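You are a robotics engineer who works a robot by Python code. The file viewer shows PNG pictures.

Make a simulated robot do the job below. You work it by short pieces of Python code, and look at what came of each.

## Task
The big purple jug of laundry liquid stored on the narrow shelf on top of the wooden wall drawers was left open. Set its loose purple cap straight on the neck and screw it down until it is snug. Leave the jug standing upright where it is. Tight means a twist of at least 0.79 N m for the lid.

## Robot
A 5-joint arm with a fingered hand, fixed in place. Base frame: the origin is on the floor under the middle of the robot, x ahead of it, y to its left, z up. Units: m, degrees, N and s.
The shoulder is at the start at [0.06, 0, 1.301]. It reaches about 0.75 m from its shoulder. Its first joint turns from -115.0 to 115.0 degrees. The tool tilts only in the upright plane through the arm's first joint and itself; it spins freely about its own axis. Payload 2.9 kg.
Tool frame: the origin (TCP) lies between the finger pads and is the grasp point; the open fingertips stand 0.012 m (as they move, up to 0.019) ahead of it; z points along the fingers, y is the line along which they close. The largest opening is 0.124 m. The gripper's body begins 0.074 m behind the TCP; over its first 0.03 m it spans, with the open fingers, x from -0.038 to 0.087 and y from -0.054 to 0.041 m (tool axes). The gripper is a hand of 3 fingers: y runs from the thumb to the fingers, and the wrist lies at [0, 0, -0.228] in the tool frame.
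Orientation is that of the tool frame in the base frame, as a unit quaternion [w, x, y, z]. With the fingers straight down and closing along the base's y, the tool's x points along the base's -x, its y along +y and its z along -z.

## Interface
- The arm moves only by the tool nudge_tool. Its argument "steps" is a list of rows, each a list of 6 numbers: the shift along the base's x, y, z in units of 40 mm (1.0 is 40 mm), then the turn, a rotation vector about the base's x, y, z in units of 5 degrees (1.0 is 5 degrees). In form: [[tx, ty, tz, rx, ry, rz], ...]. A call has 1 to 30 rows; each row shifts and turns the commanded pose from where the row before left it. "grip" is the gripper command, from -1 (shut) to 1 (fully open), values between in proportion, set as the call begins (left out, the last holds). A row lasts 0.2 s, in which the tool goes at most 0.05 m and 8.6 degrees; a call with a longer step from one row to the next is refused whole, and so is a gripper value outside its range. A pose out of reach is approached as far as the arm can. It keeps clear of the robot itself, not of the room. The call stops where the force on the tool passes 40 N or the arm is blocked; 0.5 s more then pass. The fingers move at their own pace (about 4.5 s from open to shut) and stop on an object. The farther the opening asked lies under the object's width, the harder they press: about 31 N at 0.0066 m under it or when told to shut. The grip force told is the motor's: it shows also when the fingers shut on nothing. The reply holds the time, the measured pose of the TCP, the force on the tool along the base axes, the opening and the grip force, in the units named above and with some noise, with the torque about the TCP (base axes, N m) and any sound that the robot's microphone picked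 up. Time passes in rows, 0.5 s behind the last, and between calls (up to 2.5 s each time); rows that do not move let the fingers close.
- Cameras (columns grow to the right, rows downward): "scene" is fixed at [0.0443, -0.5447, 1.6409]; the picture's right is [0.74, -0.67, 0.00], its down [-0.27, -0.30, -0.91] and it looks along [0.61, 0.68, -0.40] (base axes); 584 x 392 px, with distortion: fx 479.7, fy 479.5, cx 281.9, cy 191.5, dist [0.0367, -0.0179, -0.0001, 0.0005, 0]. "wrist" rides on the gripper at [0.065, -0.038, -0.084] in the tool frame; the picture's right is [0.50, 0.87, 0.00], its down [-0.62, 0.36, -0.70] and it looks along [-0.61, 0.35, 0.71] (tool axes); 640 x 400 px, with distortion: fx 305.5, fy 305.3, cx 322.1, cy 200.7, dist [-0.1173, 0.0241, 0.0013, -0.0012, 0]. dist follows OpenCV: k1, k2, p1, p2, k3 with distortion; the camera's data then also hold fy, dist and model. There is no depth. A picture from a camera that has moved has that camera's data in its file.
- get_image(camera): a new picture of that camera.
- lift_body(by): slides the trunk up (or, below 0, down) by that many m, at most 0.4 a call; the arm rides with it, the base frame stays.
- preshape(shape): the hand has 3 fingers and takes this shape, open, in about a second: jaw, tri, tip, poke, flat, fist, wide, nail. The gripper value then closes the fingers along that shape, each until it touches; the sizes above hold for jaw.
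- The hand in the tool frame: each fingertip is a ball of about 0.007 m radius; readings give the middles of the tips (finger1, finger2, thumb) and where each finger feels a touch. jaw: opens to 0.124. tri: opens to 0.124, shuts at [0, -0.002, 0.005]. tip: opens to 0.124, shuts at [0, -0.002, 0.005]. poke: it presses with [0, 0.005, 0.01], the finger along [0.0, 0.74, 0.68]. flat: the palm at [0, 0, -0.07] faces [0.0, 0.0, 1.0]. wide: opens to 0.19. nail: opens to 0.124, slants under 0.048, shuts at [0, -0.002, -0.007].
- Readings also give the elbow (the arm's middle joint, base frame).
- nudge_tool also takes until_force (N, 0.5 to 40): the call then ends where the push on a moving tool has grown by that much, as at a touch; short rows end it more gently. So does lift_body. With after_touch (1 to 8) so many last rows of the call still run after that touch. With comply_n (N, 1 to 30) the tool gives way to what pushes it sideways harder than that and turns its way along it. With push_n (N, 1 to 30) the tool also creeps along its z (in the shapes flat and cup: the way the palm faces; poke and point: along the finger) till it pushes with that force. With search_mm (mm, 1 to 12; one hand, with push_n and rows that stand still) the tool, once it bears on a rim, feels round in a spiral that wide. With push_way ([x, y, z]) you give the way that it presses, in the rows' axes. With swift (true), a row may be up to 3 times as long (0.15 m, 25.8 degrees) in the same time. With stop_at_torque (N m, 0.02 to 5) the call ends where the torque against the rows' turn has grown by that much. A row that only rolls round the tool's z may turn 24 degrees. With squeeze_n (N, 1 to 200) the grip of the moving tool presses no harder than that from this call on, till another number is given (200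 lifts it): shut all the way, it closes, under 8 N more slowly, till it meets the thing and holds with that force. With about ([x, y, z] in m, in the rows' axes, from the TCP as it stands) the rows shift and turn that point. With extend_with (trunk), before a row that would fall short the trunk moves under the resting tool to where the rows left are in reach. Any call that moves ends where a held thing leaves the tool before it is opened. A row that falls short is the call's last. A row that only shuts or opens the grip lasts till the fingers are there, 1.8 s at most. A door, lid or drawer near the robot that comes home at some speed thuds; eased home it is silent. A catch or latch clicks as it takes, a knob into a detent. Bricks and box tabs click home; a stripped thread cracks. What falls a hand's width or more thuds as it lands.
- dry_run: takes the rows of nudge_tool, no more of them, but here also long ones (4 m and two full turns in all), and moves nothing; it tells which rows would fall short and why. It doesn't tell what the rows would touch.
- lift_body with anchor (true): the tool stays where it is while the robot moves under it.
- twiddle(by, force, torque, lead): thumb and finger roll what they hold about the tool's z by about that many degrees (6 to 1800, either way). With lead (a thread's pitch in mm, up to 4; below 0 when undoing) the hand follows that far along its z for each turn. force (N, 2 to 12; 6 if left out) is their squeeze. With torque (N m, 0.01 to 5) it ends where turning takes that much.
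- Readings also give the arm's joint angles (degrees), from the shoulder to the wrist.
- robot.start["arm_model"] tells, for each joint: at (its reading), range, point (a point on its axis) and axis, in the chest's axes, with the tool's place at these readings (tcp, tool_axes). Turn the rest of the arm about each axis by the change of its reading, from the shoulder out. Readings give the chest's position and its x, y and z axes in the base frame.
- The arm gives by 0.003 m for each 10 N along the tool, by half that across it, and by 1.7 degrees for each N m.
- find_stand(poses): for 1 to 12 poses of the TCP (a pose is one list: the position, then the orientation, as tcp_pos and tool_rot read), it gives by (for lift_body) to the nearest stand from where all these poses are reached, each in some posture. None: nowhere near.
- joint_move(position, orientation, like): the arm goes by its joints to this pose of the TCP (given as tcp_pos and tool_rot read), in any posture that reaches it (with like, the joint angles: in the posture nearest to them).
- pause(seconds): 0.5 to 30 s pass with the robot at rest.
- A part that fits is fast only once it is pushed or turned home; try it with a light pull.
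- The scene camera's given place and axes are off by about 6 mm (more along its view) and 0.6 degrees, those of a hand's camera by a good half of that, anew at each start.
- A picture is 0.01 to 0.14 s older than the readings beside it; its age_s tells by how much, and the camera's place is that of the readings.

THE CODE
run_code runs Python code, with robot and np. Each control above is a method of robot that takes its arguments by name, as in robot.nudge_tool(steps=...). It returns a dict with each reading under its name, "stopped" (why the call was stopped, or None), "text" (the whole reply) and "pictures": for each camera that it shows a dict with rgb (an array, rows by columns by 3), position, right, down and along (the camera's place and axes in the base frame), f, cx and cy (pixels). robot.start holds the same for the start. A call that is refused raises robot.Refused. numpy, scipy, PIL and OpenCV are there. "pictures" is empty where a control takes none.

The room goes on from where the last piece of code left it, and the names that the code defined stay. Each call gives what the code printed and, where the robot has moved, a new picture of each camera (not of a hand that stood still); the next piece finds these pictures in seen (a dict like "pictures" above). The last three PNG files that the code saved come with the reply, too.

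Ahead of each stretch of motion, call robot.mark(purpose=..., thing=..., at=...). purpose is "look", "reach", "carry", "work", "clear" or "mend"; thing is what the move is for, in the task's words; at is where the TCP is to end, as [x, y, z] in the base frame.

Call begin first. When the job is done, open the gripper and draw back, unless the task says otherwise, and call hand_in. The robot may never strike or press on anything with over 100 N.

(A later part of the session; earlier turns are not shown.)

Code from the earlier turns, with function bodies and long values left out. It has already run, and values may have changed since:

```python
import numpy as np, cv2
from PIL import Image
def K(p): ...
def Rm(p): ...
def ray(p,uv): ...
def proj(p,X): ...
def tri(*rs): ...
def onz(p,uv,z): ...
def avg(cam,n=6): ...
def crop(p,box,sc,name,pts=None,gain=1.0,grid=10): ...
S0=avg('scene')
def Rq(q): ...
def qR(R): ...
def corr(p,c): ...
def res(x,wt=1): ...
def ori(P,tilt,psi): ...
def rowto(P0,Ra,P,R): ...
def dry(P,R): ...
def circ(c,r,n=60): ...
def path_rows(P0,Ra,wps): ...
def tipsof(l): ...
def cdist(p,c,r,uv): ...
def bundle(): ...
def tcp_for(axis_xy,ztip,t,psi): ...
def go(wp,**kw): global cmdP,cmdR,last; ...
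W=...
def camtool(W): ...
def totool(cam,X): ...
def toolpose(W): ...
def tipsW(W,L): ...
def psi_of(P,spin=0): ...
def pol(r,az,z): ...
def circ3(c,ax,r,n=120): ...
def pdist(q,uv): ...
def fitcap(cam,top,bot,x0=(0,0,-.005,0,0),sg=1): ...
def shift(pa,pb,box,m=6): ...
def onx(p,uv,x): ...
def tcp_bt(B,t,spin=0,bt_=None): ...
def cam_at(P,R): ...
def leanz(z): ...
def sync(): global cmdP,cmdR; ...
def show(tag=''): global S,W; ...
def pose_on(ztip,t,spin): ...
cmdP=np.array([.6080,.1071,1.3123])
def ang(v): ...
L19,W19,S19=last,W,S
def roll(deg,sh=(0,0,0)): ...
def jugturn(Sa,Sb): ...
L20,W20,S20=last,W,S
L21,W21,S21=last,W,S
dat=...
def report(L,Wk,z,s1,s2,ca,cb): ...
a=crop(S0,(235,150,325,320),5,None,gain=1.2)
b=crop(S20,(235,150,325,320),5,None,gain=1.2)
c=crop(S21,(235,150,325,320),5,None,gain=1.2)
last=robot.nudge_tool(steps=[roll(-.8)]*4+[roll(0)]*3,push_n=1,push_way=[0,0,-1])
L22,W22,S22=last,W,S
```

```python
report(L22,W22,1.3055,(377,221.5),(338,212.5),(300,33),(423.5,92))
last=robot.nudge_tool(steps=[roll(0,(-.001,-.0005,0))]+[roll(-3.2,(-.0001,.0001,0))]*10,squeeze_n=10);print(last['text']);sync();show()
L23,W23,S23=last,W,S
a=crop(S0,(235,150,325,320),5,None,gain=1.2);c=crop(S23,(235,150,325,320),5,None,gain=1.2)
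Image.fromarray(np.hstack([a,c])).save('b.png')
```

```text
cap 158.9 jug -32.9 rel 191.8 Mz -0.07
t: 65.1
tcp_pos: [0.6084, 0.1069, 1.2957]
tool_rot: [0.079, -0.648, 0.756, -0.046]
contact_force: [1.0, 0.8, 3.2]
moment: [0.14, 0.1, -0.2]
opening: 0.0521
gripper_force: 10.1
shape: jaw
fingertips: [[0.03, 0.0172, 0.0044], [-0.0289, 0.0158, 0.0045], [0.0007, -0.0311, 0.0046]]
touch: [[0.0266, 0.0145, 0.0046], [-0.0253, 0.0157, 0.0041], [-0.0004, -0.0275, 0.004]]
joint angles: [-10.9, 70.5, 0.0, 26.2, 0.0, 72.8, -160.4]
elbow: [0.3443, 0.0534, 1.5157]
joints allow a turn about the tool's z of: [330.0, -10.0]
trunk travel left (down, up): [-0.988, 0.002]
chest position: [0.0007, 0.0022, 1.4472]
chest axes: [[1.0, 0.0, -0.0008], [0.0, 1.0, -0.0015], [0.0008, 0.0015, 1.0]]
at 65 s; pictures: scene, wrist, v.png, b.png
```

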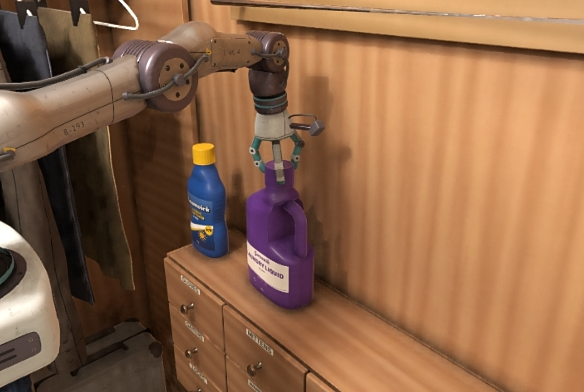

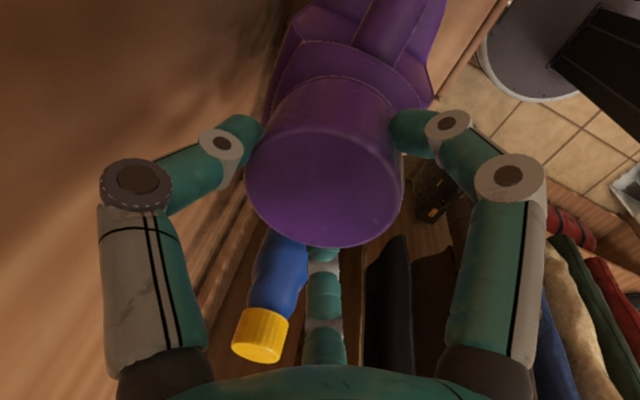

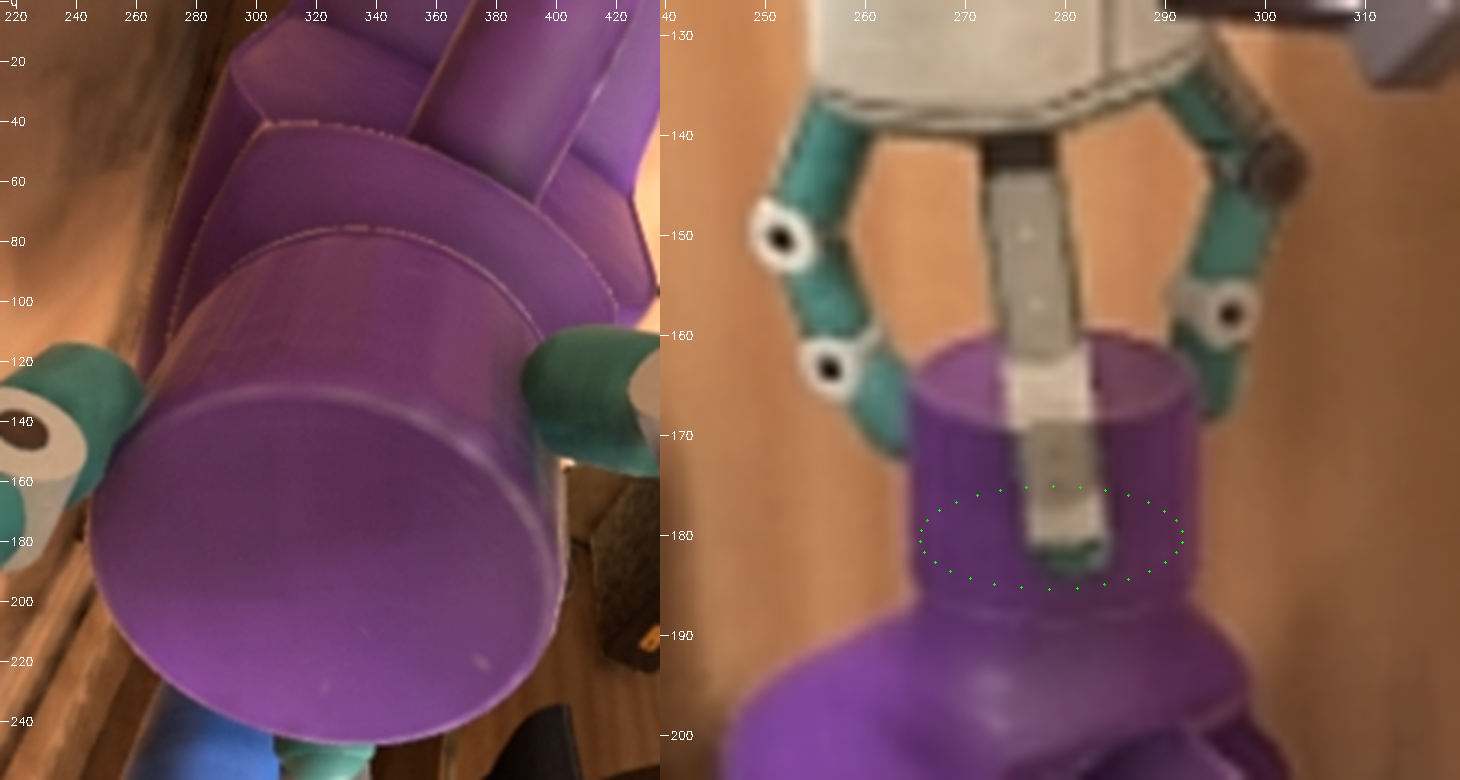

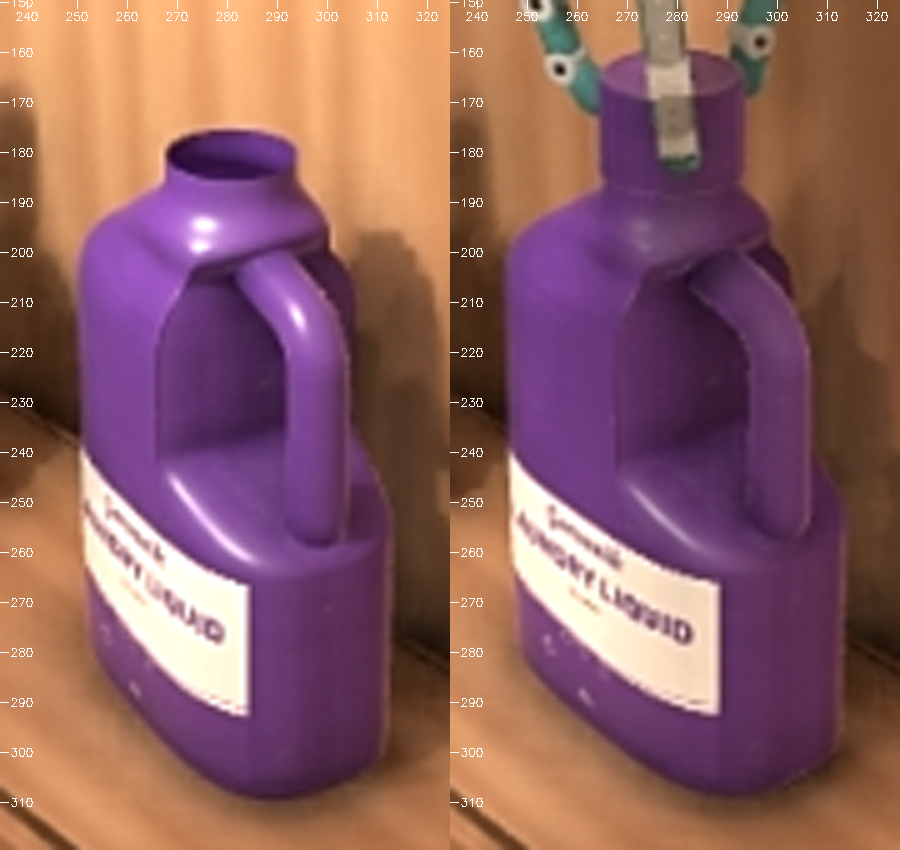

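```python
report(L23,W23,1.3055,(375.3,220.3),(336.5,210.3),(303.5,41),(420,101))
robot.mark(purpose='work',thing='purple cap, press the jug down and tighten',at=(cmdP+[0,0,-.003]).tolist())
last=robot.nudge_tool(steps=[roll(0)]*2+[roll(.3,(.0006,0,0))]*4+[roll(0)]*5,grip=-1,squeeze_n=200,push_n=30,push_way=[0,0,-1]);print(last['text']);sync()
dz=min(.003,(35.5-last['contact_force'][2])*.00033)
last=robot.nudge_tool(steps=[roll(0,(.0002,0,-dz/3))]*3+[roll(0)]*3);print(last['text']);sync();show()
L24,W24,S24=last,W,S
```

```text
cap 190.3 jug -2.2 rel 192.6 Mz -0.2
t: 67.6
tcp_pos: [0.6075, 0.1084, 1.2931]
tool_rot: [0.081, -0.645, 0.758, -0.047]
contact_force: [3.2, 0.7, 31.7]
mean force: [2.77, 1.2, 29.61]
moment: [-0.03, 0.19, 0.1]
opening: 0.0522
gripper_force: 31.3
shape: jaw
fingertips: [[0.029, 0.0165, 0.0032], [-0.0283, 0.0157, 0.0032], [-0.0001, -0.0294, 0.0041]]
touch: [[0.026, 0.015, 0.0034], [-0.0252, 0.0152, 0.0027], [0.0004, -0.0273, 0.003]]
joint angles: [-10.9, 72.4, 0.0, 23.1, 0.0, 73.7, -159.9]
elbow: [0.3451, 0.0524, 1.5031]
joints allow a turn about the tool's z of: [330.0, -10.0]
trunk travel left (down, up): [-0.988, 0.002]
chest position: [-0.0027, 0.0012, 1.4483]
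chest axes: [[1.0, 0.0, 0.002], [0.0, 1.0, -0.0011], [-0.002, 0.0011, 1.0]]
t: 68.8
tcp_pos: [0.6076, 0.1083, 1.2929]
tool_rot: [0.081, -0.645, 0.758, -0.047]
contact_force: [1.7, 2.4, 32.9]
mean force: [2.07, 1.6, 32.96]
moment: [-0.01, 0.2, 0.11]
opening: 0.0528
gripper_force: 31.2
shape: jaw
fingertips: [[0.029, 0.0165, 0.0032], [-0.0283, 0.0157, 0.0032], [-0.0001, -0.0294, 0.0041]]
touch: [[0.0262, 0.0159, 0.0044], [-0.025, 0.015, 0.003], [-0.0004, -0.0276, 0.0037]]
joint angles: [-10.8, 73.4, 0.0, 21.0, 0.0, 74.9, -159.9]
elbow: [0.344, 0.0535, 1.4977]
joints allow a turn about the tool's z of: [330.0, -10.0]
trunk travel left (down, up): [-0.988, 0.002]
chest position: [-0.0034, 0.0004, 1.4472]
chest axes: [[1.0, 0.0001, 0.0025], [-0.0001, 1.0, -0.0014], [-0.0025, 0.0014, 1.0]]
at 69 s; pictures: scene, wrist, v.png
```

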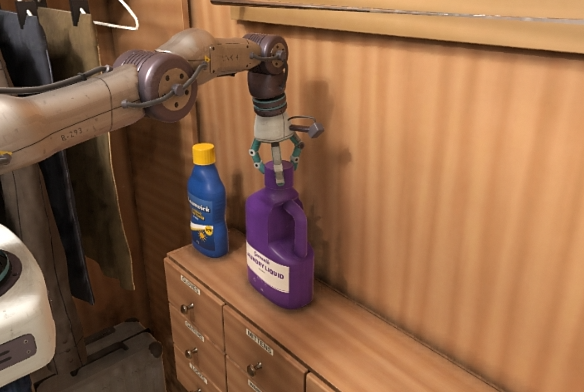

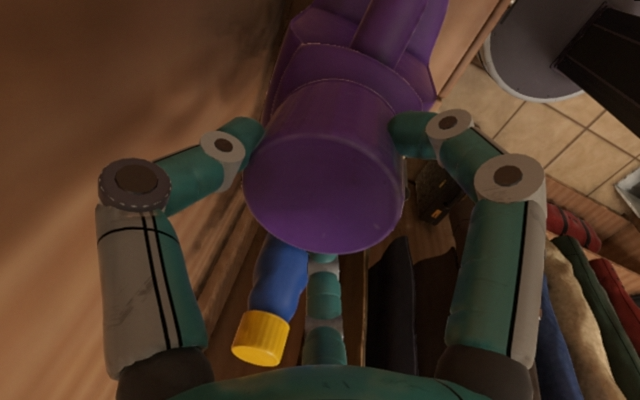

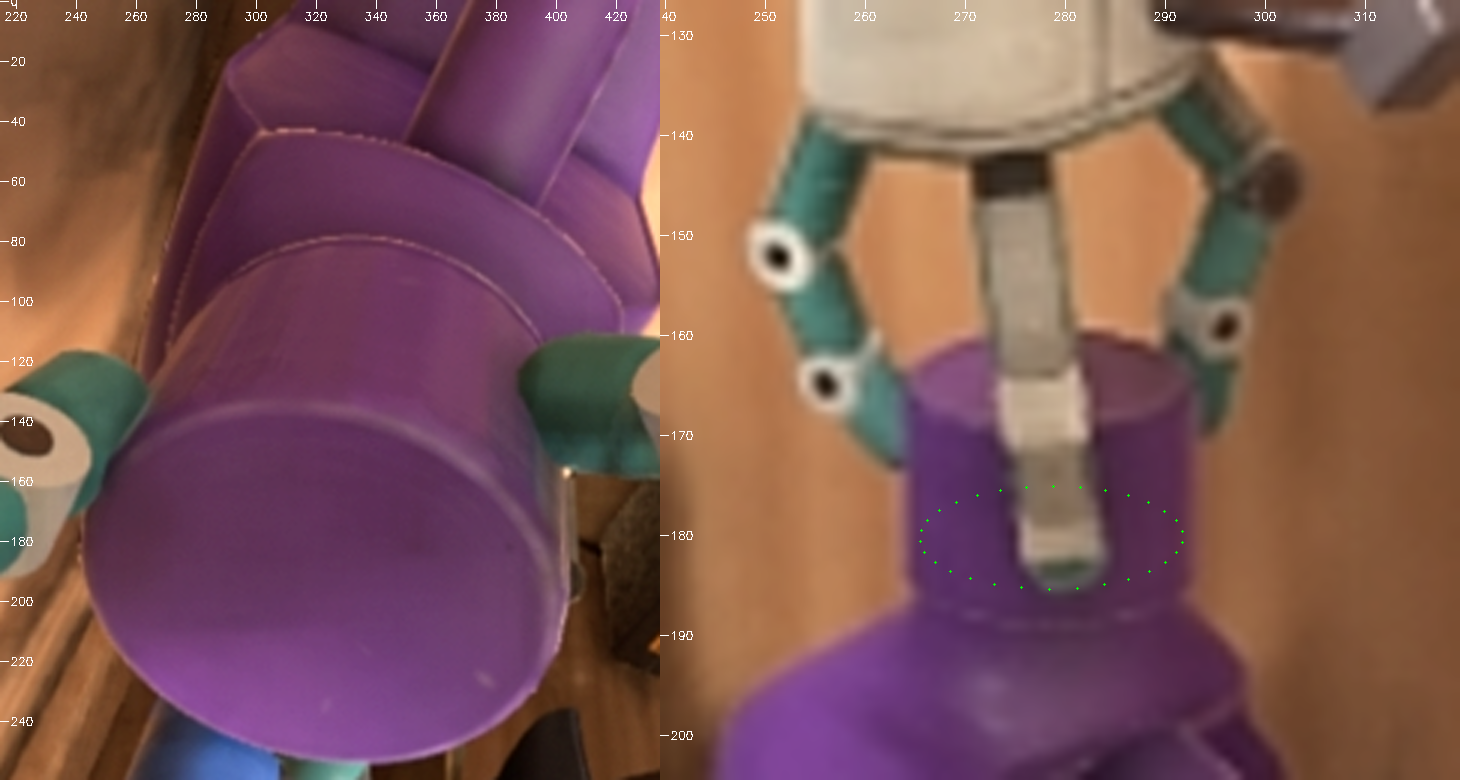

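```python
az=np.arctan2(cmdP[1],cmdP[0]-.06);ax=np.array([np.sin(az),-np.cos(az),0])
last=robot.nudge_tool(steps=[list(np.array([0,0,-.00055])/.04)+list(ax*.1/5)]*3+[roll(0)]*3);print(last['text']);sync()
Fm=np.array(last['mean force'])
if 35<np.linalg.norm(Fm)<37.6:
    last=robot.nudge_tool(steps=[roll(2.6)]*5,stop_at_torque=1.1);print(last['text']);sync()
show();L25,W25,S25=last,W,S
```

```text
t: 70.1
tcp_pos: [0.6073, 0.1083, 1.2927]
tool_rot: [0.084, -0.643, 0.759, -0.049]
contact_force: [3.8, 1.2, 34.2]
mean force: [3.5, 1.6, 34.49]
moment: [-0.01, 0.2, 0.11]
opening: 0.0526
gripper_force: 31.2
shape: jaw
fingertips: [[0.029, 0.0165, 0.0032], [-0.0283, 0.0157, 0.0032], [-0.0001, -0.0294, 0.0041]]
touch: [[0.0261, 0.0149, 0.0046], [-0.0248, 0.0155, 0.0036], [-0.0004, -0.0266, 0.0033]]
joint angles: [-10.9, 71.5, 0.0, 25.3, 0.0, 72.2, -159.7]
elbow: [0.3432, 0.057, 1.5079]
joints allow a turn about the tool's z of: [330.0, -10.0]
trunk travel left (down, up): [-0.988, 0.002]
chest position: [-0.0027, 0.0014, 1.4471]
chest axes: [[1.0, 0.0, 0.0024], [0.0, 1.0, -0.001], [-0.0024, 0.001, 1.0]]
at 70 s; pictures: scene, wrist, v.png
```

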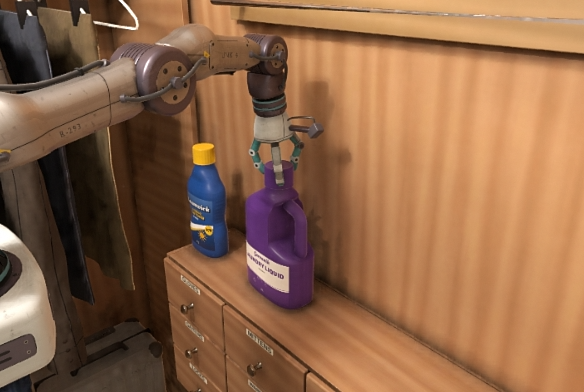

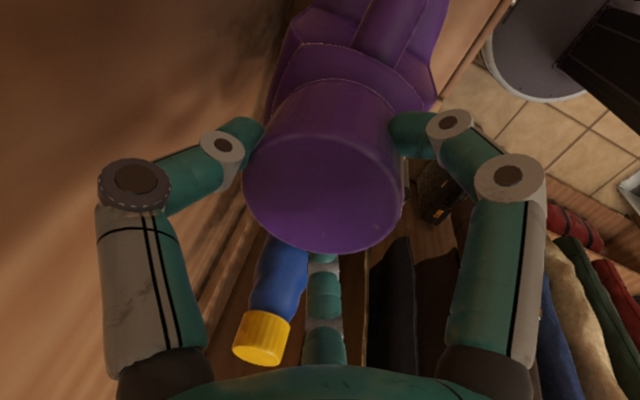

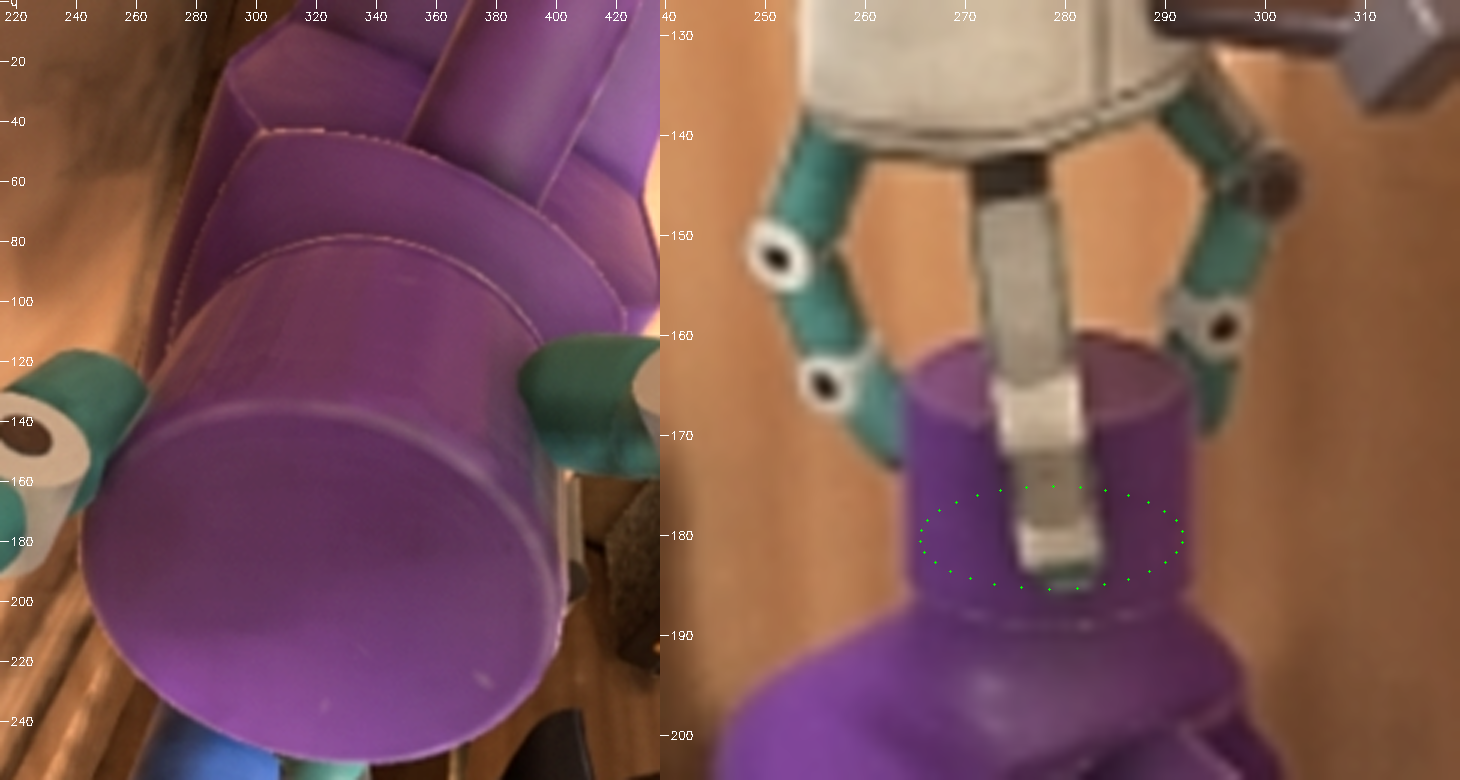

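```python
last=robot.nudge_tool(steps=[roll(1,(.0002,0,-.0008)),roll(2,(.0001,0,-.0005)),roll(3.3,(0,0,-.0002)),roll(3.4),roll(3.3)],stop_at_torque=1.1);print(last['text']);sync()
show();L26,W26,S26=last,W,S
a=crop(S0,(235,150,325,320),5,None,gain=1.2);b=crop(S25,(235,150,325,320),5,None,gain=1.2);c=crop(S26,(235,150,325,320),5,None,gain=1.2)
Image.fromarray(np.hstack([a,b,c])).save('b.png')
```

```text
t: 71.9
tcp_pos: [0.6101, 0.1052, 1.2932]
tool_rot: [0.086, -0.58, 0.809, -0.041]
contact_force: [-4.1, -1.5, 9.5]
moment: [-0.16, 0.3, 0.04]
opening: 0.0526
gripper_force: 30.6
shape: jaw
fingertips: [[0.029, 0.0165, 0.0032], [-0.0273, 0.0165, 0.0044], [-0.0001, -0.0294, 0.0041]]
touch: [[0.0265, 0.0147, 0.0041], [-0.0247, 0.0146, 0.0038], [0.0003, -0.0271, 0.0033]]
joint angles: [-10.7, 70.4, 0.0, 26.7, 0.0, 72.1, -150.7]
elbow: [0.3436, 0.0534, 1.517]
joints allow a turn about the tool's z of: [320.0, -20.0]
trunk travel left (down, up): [-0.988, 0.002]
chest position: [0.0007, 0.0011, 1.4465]
chest axes: [[1.0, -0.0002, -0.0001], [0.0002, 1.0, -0.0012], [0.0001, 0.0012, 1.0]]
stops so far: 1, the hardest at 40 N
stopped in row 5: the force on the tool passed its limit at 40 N (the readings are from after the stop); the commanded pose is now the measured one
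at 72 s; hardest force stop 40 N; pictures: scene, wrist, v.png, b.png
```

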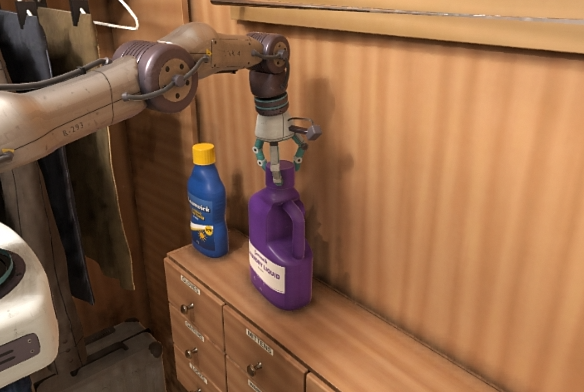

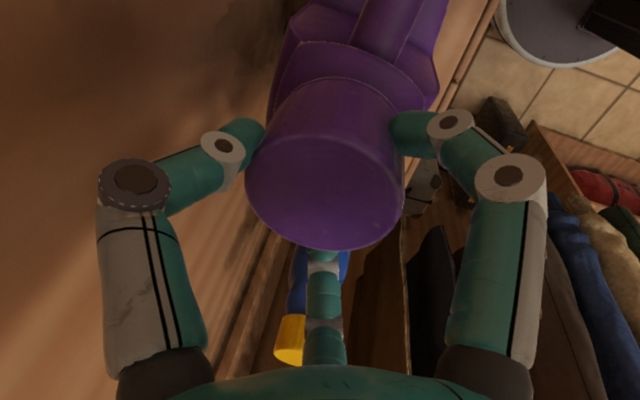

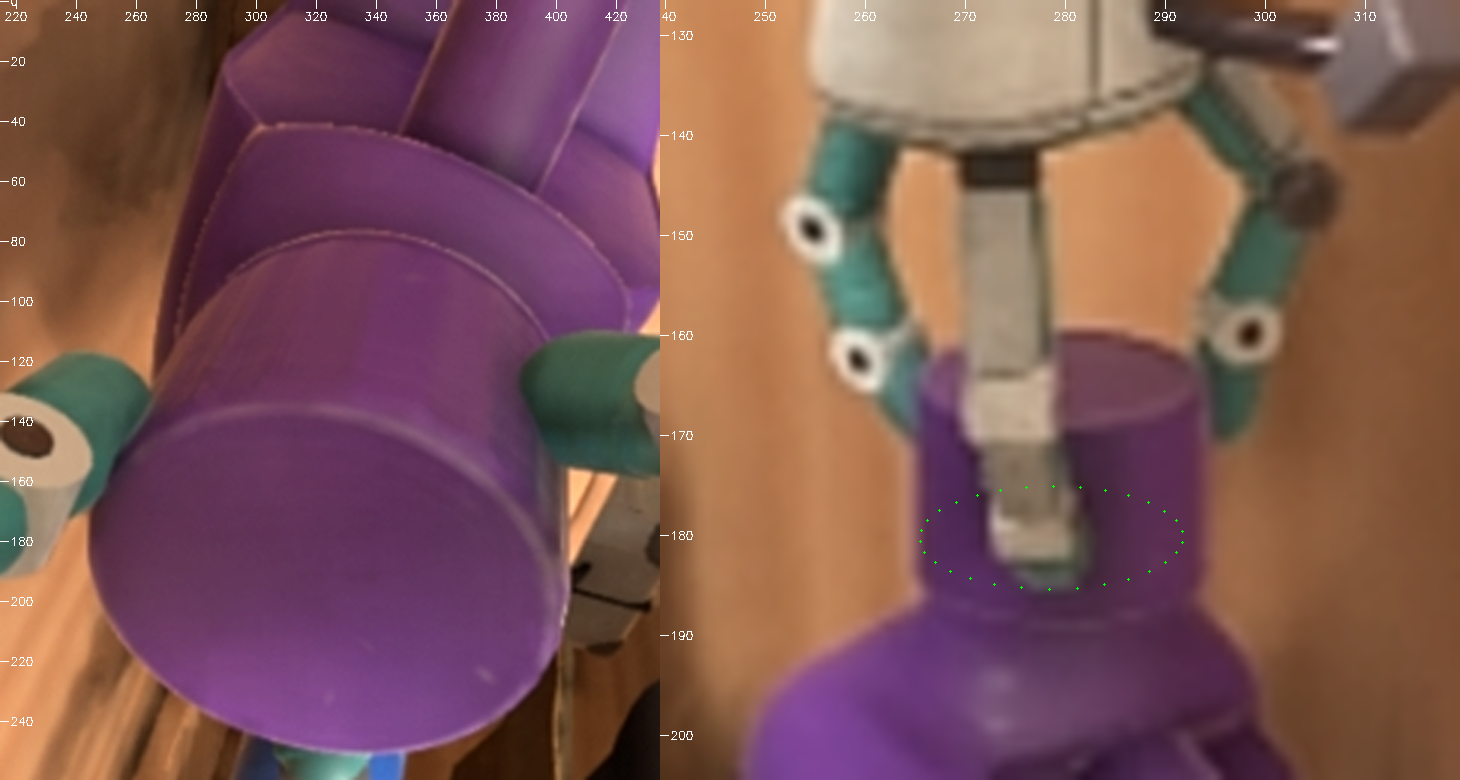

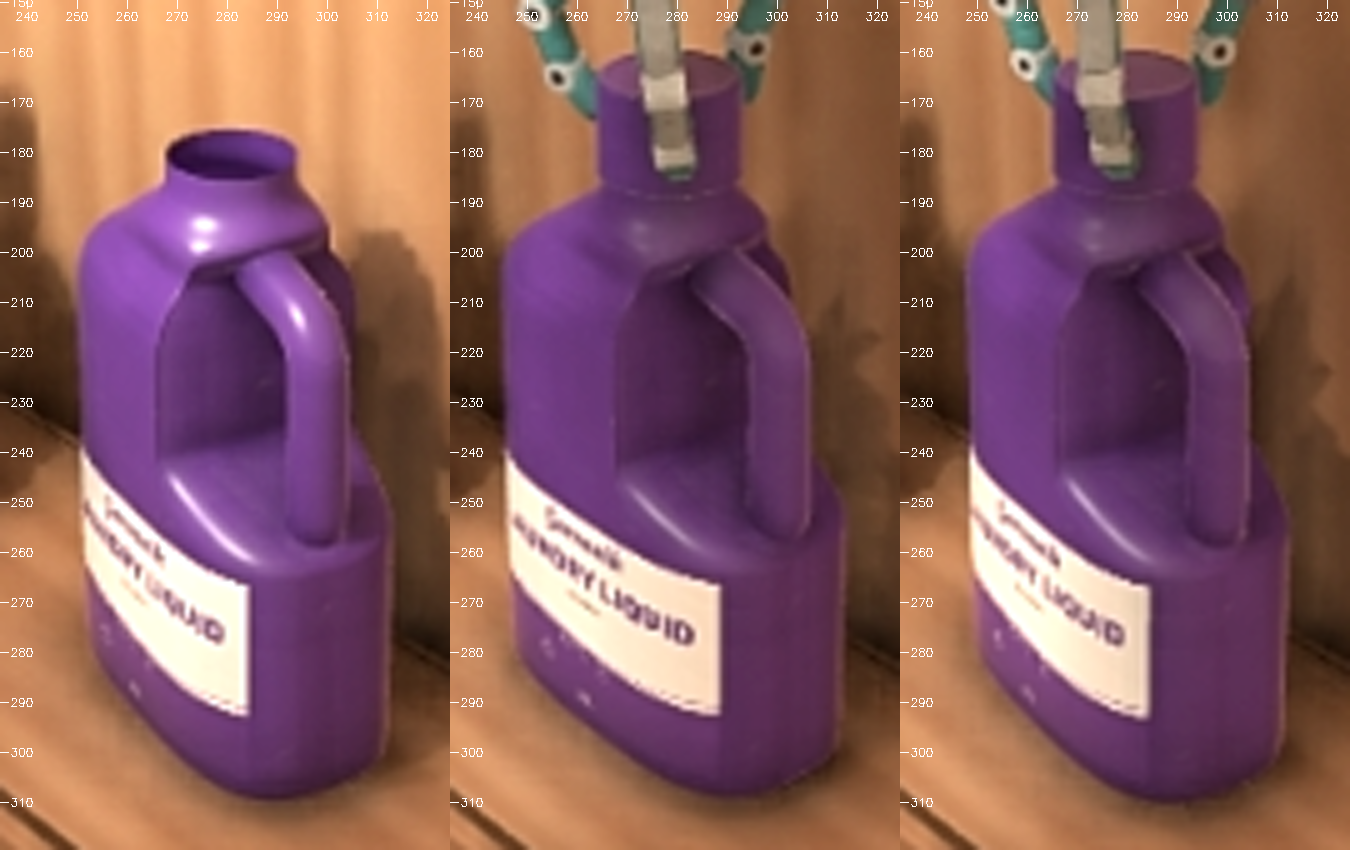

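```python
def hp(p):
    g=p['rgb'].astype(np.float32).mean(2);return (cv2.GaussianBlur(g,(0,0),.7)/cv2.GaussianBlur(g,(0,0),4)-1)
def track(pa,ua,pb,ub,h=6,m=3):
    k=10
    def cut(p,u,hh):
        M=np.array([[1/k,0,u[0]-hh],[0,1/k,u[1]-hh]]);return cv2.warpAffine(hp(p),M,(2*hh*k+1,2*hh*k+1),flags=cv2.INTER_CUBIC|cv2.WARP_INVERSE_MAP)
    r=cv2.matchTemplate(cut(pb,ub,h+m),cut(pa,ua,h),cv2.TM_CCOEFF_NORMED);_,v,_,l=cv2.minMaxLoc(r);return np.array(ub)+np.array(l)/k-m,v
ref=[(375.7,225.5),(325.5,233.5),(297.5,35),(423,91)]
obs={'19':(L19,W19,[(374,225),(322.5,232),(311,33.5),(421.5,107)]),'20':(L20,W20,[(375,225.5),(324,232.5),(302,35.5),(422.5,97)]),'21':(L21,W21,ref),
'22':(L22,W22,[(377,221.5),(326,229.5),(300,33),(423.5,92)]),'23':(L23,W23,[(375.3,220.3),(323,228.5),(303.5,41),(420,101)]),
'25':(L25,W25,[(375.7,226),(323,234.5),(302,43),(423.5,104)]),'26':(L26,W26,[(376.3,224),(324.3,232),(301.5,41.3),(424.5,97.5)])}
def rel(k,L,Wk,us):
    tr=[track(W21,a,Wk,b) for a,b in zip(ref,us)];u=[t[0] for t in tr]
    cam=cam_at(np.array(L['tcp_pos']),Rq(L['tool_rot']))
    c=ang(onz(cam,u[0],1.305)-onz(cam,u[1],1.305));j=ang(onz(cam,u[2],1.238)-onz(cam,u[3],1.238))
    print(k,'cap',(c%360).round(1),'cap+j7',((c+L['joint angles'][6]+L['joint angles'][0])%360).round(1),'jug',j.round(1),'rel',((c-j)%360).round(1),'Mz',L['moment'][2],[round(t[1],2) for t in tr])
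for k,v in obs.items():rel(k,*v)
```

```text
19 cap 207.3 cap+j7 53.6 jug -26.7 rel 234.0 Mz -0.01 [0.99, 0.88, 0.9, 0.53]
20 cap 200.2 cap+j7 55.3 jug -28.1 rel 228.3 Mz 0.57 [0.98, 0.94, 0.95, 0.86]
21 cap 193.7 cap+j7 56.1 jug -32.8 rel 226.5 Mz 0.73 [1.0, 1.0, 1.0, 1.0]
22 cap 192.8 cap+j7 53.6 jug -33.1 rel 225.8 Mz -0.07 [0.98, 0.93, 0.96, 0.83]
23 cap 223.6 cap+j7 52.3 jug -1.5 rel 225.1 Mz -0.2 [0.98, 0.95, 0.9, 0.57]
25 cap 224.6 cap+j7 54.0 jug -1.7 rel 226.3 Mz 0.11 [0.98, 0.94, 0.85, 0.59]
26 cap 214.6 cap+j7 53.2 jug -9.1 rel 223.8 Mz 0.04 [0.99, 0.93, 0.95, 0.89]
at 72 s; pictures: none, as the robot has not moved
```

```python
robot.mark(purpose='work',thing='purple cap, last snug turn with torque reading',at=cmdP.tolist())
last=robot.nudge_tool(steps=[roll(0)]*6,push_n=30,push_way=[0,0,-1]);print(last['text']);sync()
last=robot.nudge_tool(steps=[roll(0,(0,0,-.001))]*2+[roll(0)]*3);print(last['text']);sync()
```

```text
t: 73.3
tcp_pos: [0.6077, 0.1046, 1.2911]
tool_rot: [0.09, -0.578, 0.81, -0.042]
contact_force: [-1.5, 0.0, 29.8]
mean force: [-1.88, -0.65, 24.35]
moment: [-0.17, 0.34, 0.13]
opening: 0.0527
gripper_force: 31.0
shape: jaw
fingertips: [[0.029, 0.0165, 0.0032], [-0.0273, 0.0165, 0.0044], [-0.0001, -0.0294, 0.0041]]
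touch: [[0.0257, 0.0154, 0.0021], [-0.0254, 0.0146, 0.0033], [-0.0002, -0.0266, 0.003]]
joint angles: [-10.7, 70.7, 0.0, 27.2, 0.0, 70.8, -150.4]
elbow: [0.3438, 0.0533, 1.515]
joints allow a turn about the tool's z of: [320.0, -20.0]
trunk travel left (down, up): [-0.988, 0.002]
chest position: [-0.0035, 0.0012, 1.4476]
chest axes: [[1.0, 0.0, 0.0031], [0.0, 1.0, -0.0006], [-0.0031, 0.0006, 1.0]]
stops so far: 1, the hardest at 40 N
t: 74.4
tcp_pos: [0.6075, 0.1045, 1.2909]
tool_rot: [0.091, -0.579, 0.809, -0.044]
contact_force: [0.2, 1.7, 33.6]
mean force: [0.18, 0.37, 33.24]
moment: [-0.13, 0.33, 0.1]
opening: 0.0527
gripper_force: 30.7
shape: jaw
fingertips: [[0.029, 0.0165, 0.0032], [-0.0273, 0.0165, 0.0044], [-0.0001, -0.0294, 0.0041]]
touch: [[0.0257, 0.0144, 0.0033], [-0.0248, 0.0152, 0.0027], [-0.0004, -0.0274, 0.0027]]
joint angles: [-10.7, 70.1, 0.0, 28.8, 0.0, 69.7, -150.5]
elbow: [0.343, 0.0526, 1.5126]
joints allow a turn about the tool's z of: [320.0, -20.0]
trunk travel left (down, up): [-0.988, 0.002]
chest position: [-0.0035, 0.0015, 1.4475]
chest axes: [[1.0, 0.0, 0.0031], [0.0, 1.0, -0.0008], [-0.0031, 0.0008, 1.0]]
stops so far: 1, the hardest at 40 N
at 74 s; pictures: scene, wrist
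```

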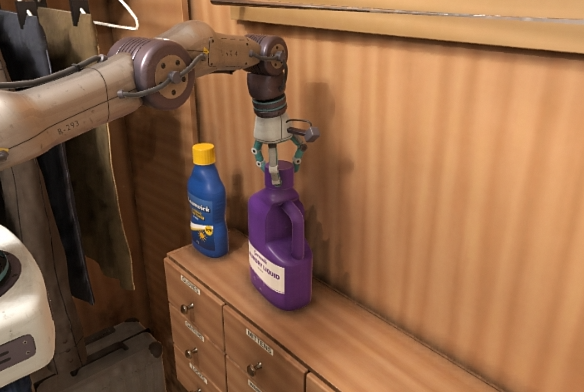

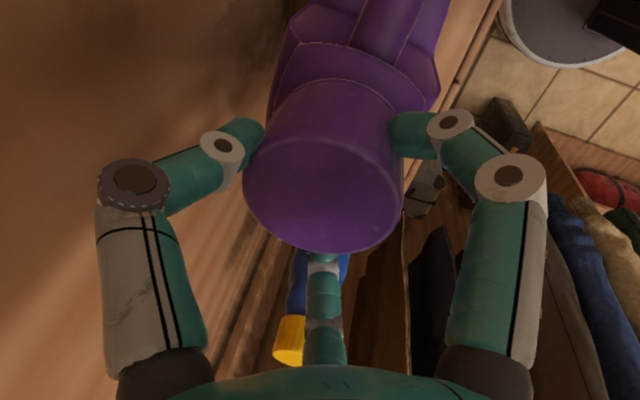

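```python
last=robot.nudge_tool(steps=[roll(1,(-.0002,-.0001,-.0004))]*3+[roll(0)]*2);print(last['text']);sync()
```

```text
t: 75.5
tcp_pos: [0.6076, 0.1044, 1.2907]
tool_rot: [0.092, -0.566, 0.818, -0.042]
contact_force: [-0.7, -0.4, 35.4]
mean force: [0.4, -1.09, 35.37]
moment: [-0.3, 0.3, 0.67]
opening: 0.0527
gripper_force: 31.0
shape: jaw
fingertips: [[0.029, 0.0165, 0.0032], [-0.0281, 0.0163, 0.0029], [-0.0001, -0.0294, 0.0041]]
touch: [[0.0264, 0.0147, 0.0028], [-0.025, 0.0148, 0.0024], [0.0002, -0.0265, 0.0027]]
joint angles: [-10.7, 70.6, 0.0, 27.8, 0.0, 70.2, -148.6]
elbow: [0.3426, 0.0526, 1.5125]
joints allow a turn about the tool's z of: [320.0, -20.0]
trunk travel left (down, up): [-0.988, 0.002]
chest position: [-0.0057, 0.0008, 1.4467]
chest axes: [[1.0, 0.0, 0.0035], [0.0, 1.0, -0.0005], [-0.0035, 0.0005, 1.0]]
stops so far: 1, the hardest at 40 N
at 76 s; pictures: scene, wrist
```

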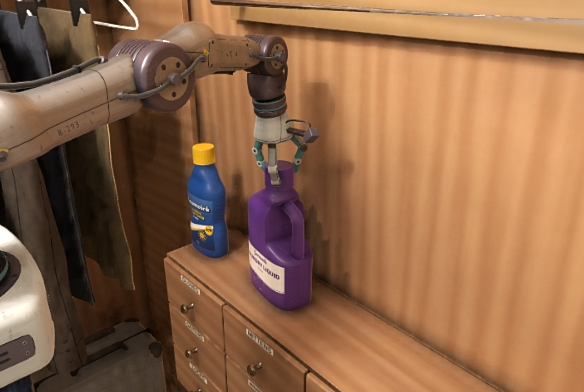

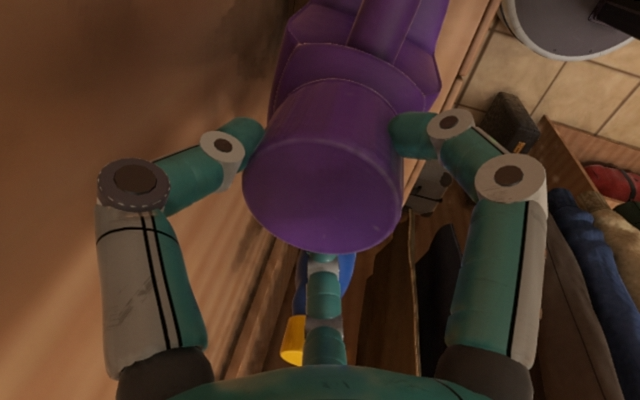

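```python
last=robot.nudge_tool(steps=[roll(0,(-.0006,-.0006,-.0002)),roll(4)]);print(last['text']);sync()
show();L27,W27,S27=last,W,S
```

```text
t: 76.4
tcp_pos: [0.6064, 0.1044, 1.2898]
tool_rot: [0.095, -0.54, 0.835, -0.04]
contact_force: [1.0, -0.3, 36.5]
moment: [-0.39, 0.25, 0.73]
opening: 0.053
gripper_force: 31.4
shape: jaw
fingertips: [[0.029, 0.0165, 0.0032], [-0.0281, 0.0163, 0.0029], [-0.0001, -0.0294, 0.0041]]
touch: [[0.0254, 0.0155, 0.0029], [-0.0251, 0.0148, 0.0031], [0.0004, -0.0268, 0.0026]]
joint angles: [-10.6, 69.5, 0.0, 30.2, 0.0, 68.7, -145.2]
elbow: [0.3397, 0.0539, 1.5193]
joints allow a turn about the tool's z of: [310.0, -20.0]
trunk travel left (down, up): [-0.988, 0.002]
chest position: [-0.0053, 0.0012, 1.4466]
chest axes: [[1.0, 0.0, 0.0033], [0.0, 1.0, -0.0007], [-0.0033, 0.0007, 1.0]]
stops so far: 1, the hardest at 40 N
at 76 s; pictures: scene, wrist, v.png
```

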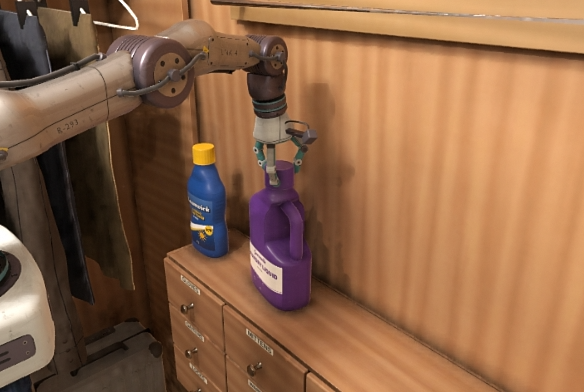

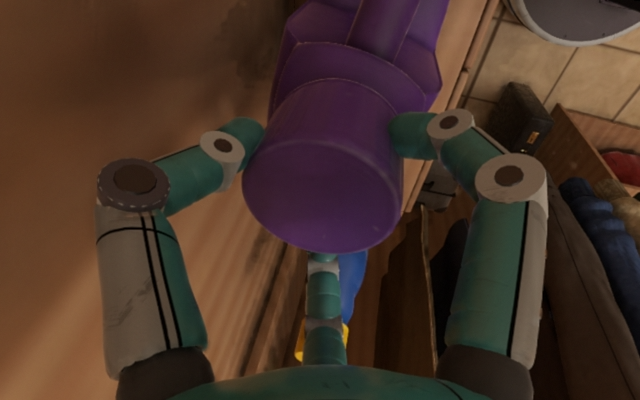

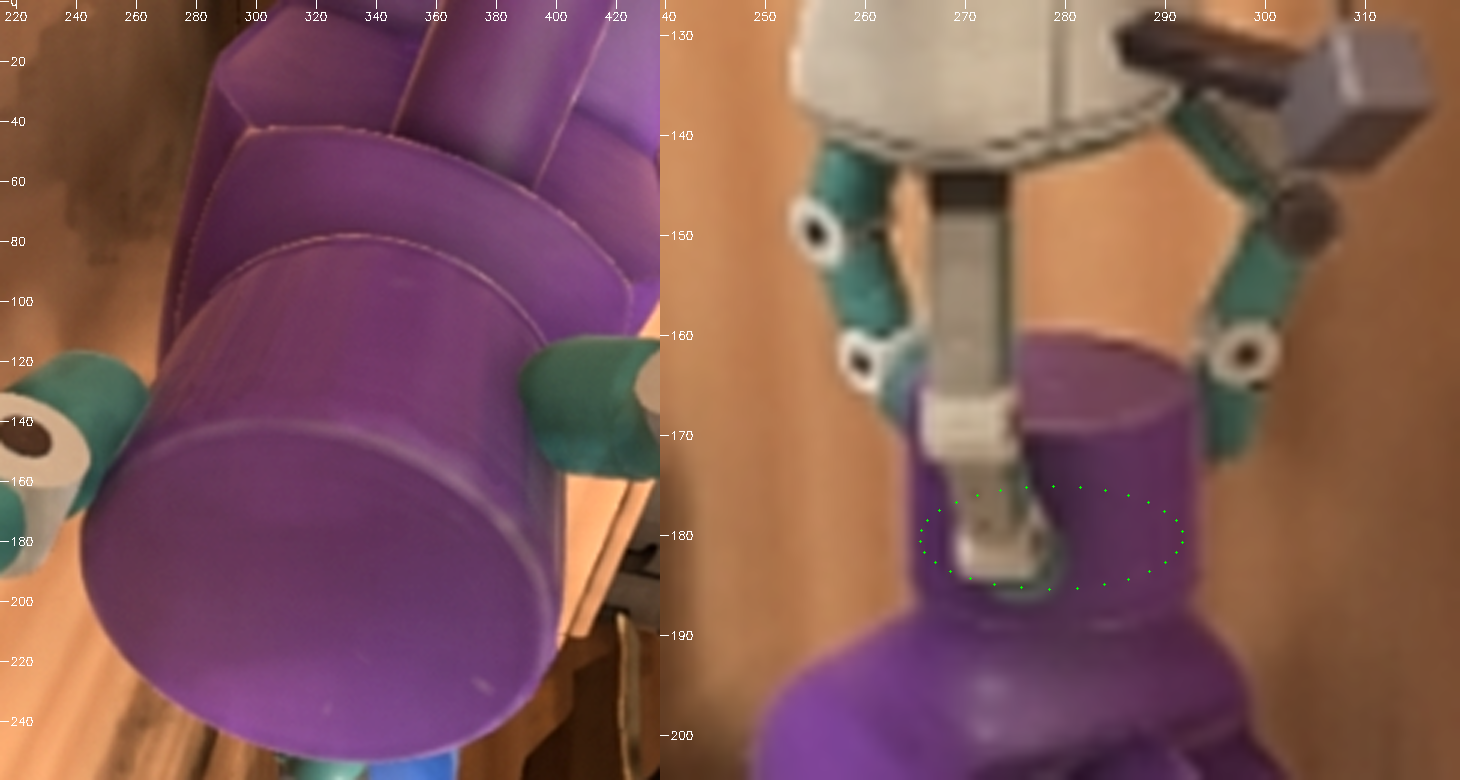

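```python
rel('27',L27,W27,[(375,227.7),(323.7,235.7),(299,42.3),(425,96)])
last=robot.nudge_tool(steps=[roll(0,(0,-.0011,0))]*2+[roll(0)]*2);print(last['text']);sync()
if np.linalg.norm(last['mean force'])<38:
    last=robot.nudge_tool(steps=[roll(.9)]*4);print(last['text']);sync()
show();L28,W28,S28=last,W,S
```

```text
27 cap 211.3 cap+j7 55.5 jug -12.7 rel 223.9 Mz 0.73 [0.97, 0.93, 0.95, 0.83]
t: 77.3
tcp_pos: [0.6087, 0.1035, 1.2923]
tool_rot: [0.094, -0.539, 0.836, -0.039]
contact_force: [1.5, 4.3, 35.8]
mean force: [0.88, 3.81, 35.97]
moment: [-0.32, 0.3, 0.55]
opening: 0.053
gripper_force: 30.9
shape: jaw
fingertips: [[0.0288, 0.0176, 0.0014], [-0.0281, 0.0163, 0.0029], [-0.0001, -0.0294, 0.0041]]
touch: [[0.0264, 0.0147, 0.0027], [-0.0252, 0.0149, 0.003], [-0.0004, -0.0268, 0.0029]]
joint angles: [-10.3, 69.7, 0.0, 29.7, 0.0, 69.0, -145.2]
elbow: [0.3419, 0.0527, 1.5178]
joints allow a turn about the tool's z of: [310.0, -20.0]
trunk travel left (down, up): [-0.988, 0.002]
chest position: [-0.0045, 0.0024, 1.4476]
chest axes: [[1.0, 0.0004, 0.0034], [-0.0003, 1.0, -0.002], [-0.0034, 0.002, 1.0]]
stops so far: 1, the hardest at 40 N
t: 78.7
tcp_pos: [0.6083, 0.1035, 1.2918]
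tool_rot: [0.097, -0.511, 0.853, -0.036]
contact_force: [4.8, 1.9, 35.8]
moment: [-0.4, 0.16, 0.57]
opening: 0.0533
gripper_force: 31.3
shape: jaw
fingertips: [[0.0284, 0.0161, 0.0014], [-0.0284, 0.0155, 0.0038], [-0.0001, -0.0294, 0.0041]]
touch: [[0.0258, 0.0152, 0.0037], [-0.0247, 0.0144, 0.0031], [-0.0001, -0.0272, 0.0026]]
joint angles: [-10.3, 68.8, 0.0, 31.7, 0.0, 67.8, -141.6]
elbow: [0.3428, 0.0509, 1.5216]
joints allow a turn about the tool's z of: [310.0, -30.0]
trunk travel left (down, up): [-0.988, 0.002]
chest position: [-0.0048, 0.0023, 1.446]
chest axes: [[1.0, 0.0, 0.0024], [0.0, 1.0, -0.0011], [-0.0024, 0.0011, 1.0]]
stops so far: 1, the hardest at 40 N
at 79 s; pictures: scene, wrist, v.png
```

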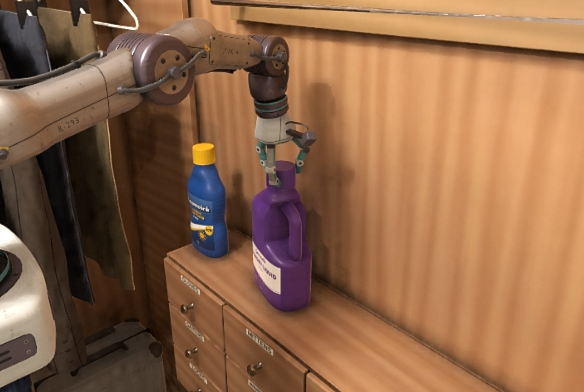

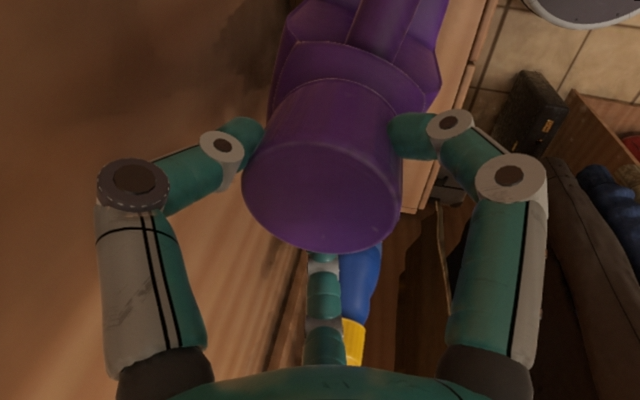

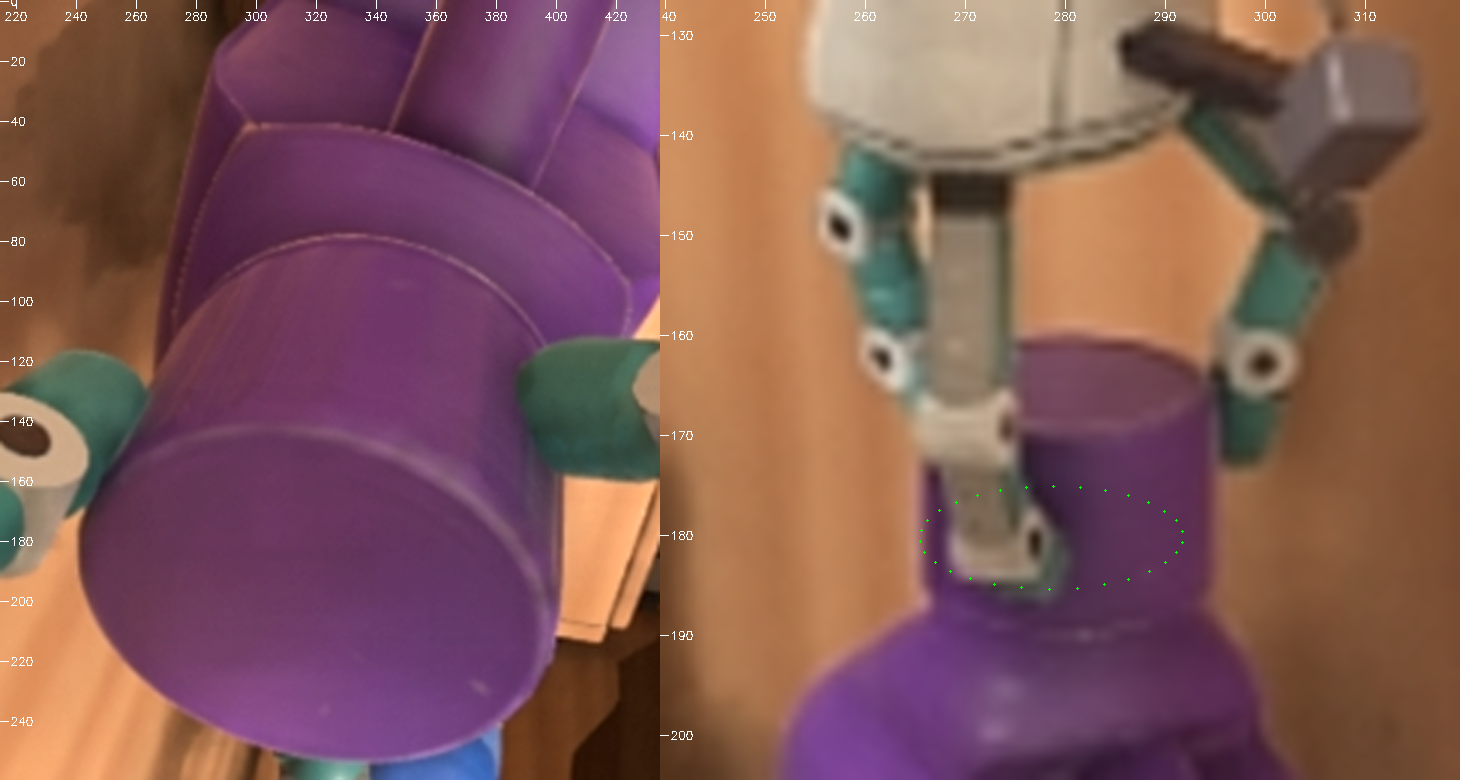

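```python
def cop(L):
    F=np.array(L.get('mean force',L['contact_force']));M=L['moment']
    return (-.275*F[:2]+np.array([-M[1],M[0]])).round(2)
last=robot.nudge_tool(steps=[roll(0,(.001,.0006,0))]*3+[roll(0)]*3);print(last['text']);sync();print(cop(last))
```

```text
t: 80.0
tcp_pos: [0.6085, 0.102, 1.292]
tool_rot: [0.095, -0.51, 0.854, -0.036]
contact_force: [1.4, -0.5, 34.9]
mean force: [0.75, -0.8, 34.55]
moment: [-0.41, 0.23, 0.59]
opening: 0.0528
gripper_force: 31.1
shape: jaw
fingertips: [[0.0291, 0.0166, 0.0019], [-0.0284, 0.0155, 0.0038], [-0.0001, -0.0294, 0.0041]]
touch: [[0.0269, 0.0146, 0.003], [-0.0251, 0.0153, 0.0036], [0.0003, -0.0265, 0.003]]
joint angles: [-10.3, 70.8, 0.0, 27.2, 0.0, 70.4, -141.4]
elbow: [0.3464, 0.0514, 1.5131]
joints allow a turn about the tool's z of: [310.0, -30.0]
trunk travel left (down, up): [-0.988, 0.002]
chest position: [-0.0054, 0.0009, 1.447]
chest axes: [[1.0, 0.0, 0.0033], [0.0, 1.0, -0.0005], [-0.0033, 0.0005, 1.0]]
stops so far: 1, the hardest at 40 N
[-0.44 -0.19]
at 80 s; pictures: scene, wrist
```

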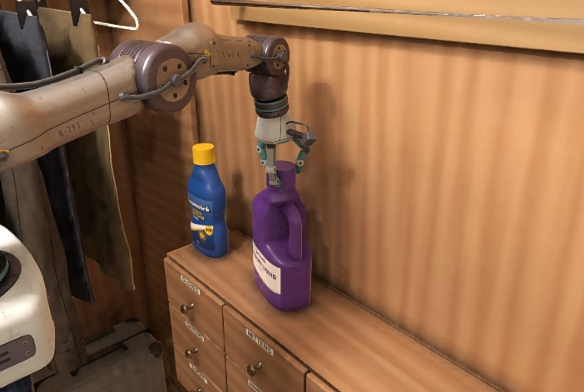

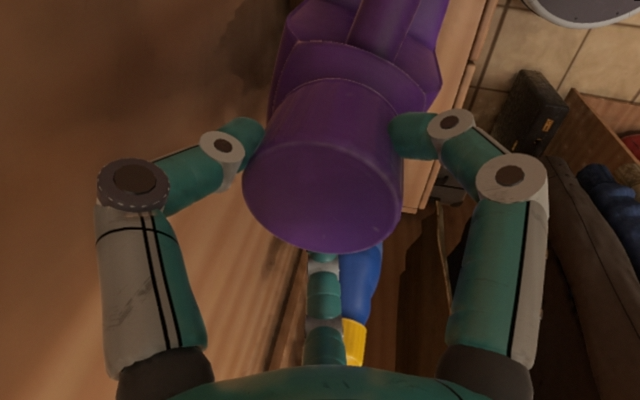

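```python
last=robot.nudge_tool(steps=[roll(0,(.0005,.0004,-.0004))]*2+[roll(.8)]*4+[roll(0)]*2);print(last['text']);sync();print(cop(last))
show();L29,W29,S29=last,W,S
```

```text
t: 81.7
tcp_pos: [0.6086, 0.1025, 1.2918]
tool_rot: [0.094, -0.491, 0.866, -0.033]
contact_force: [-1.3, -2.2, 37.7]
mean force: [-1.05, -2.39, 38.04]
moment: [-0.52, 0.23, 0.83]
opening: 0.0535
gripper_force: 30.9
shape: jaw
fingertips: [[0.0291, 0.0166, 0.0019], [-0.0284, 0.0155, 0.0038], [-0.0001, -0.0294, 0.0041]]
touch: [[0.026, 0.0149, 0.0027], [-0.0246, 0.0156, 0.0037], [0.0004, -0.0276, 0.0032]]
joint angles: [-10.4, 73.7, 0.0, 20.8, 0.0, 74.3, -138.6]
elbow: [0.3449, 0.0522, 1.4979]
joints allow a turn about the tool's z of: [300.0, -30.0]
trunk travel left (down, up): [-0.988, 0.002]
chest position: [-0.0053, -0.0, 1.4473]
chest axes: [[1.0, 0.0, 0.0042], [0.0, 1.0, 0.0], [-0.0042, 0.0, 1.0]]
stops so far: 1, the hardest at 40 N
[0.06 0.14]
at 82 s; pictures: scene, wrist, v.png
```

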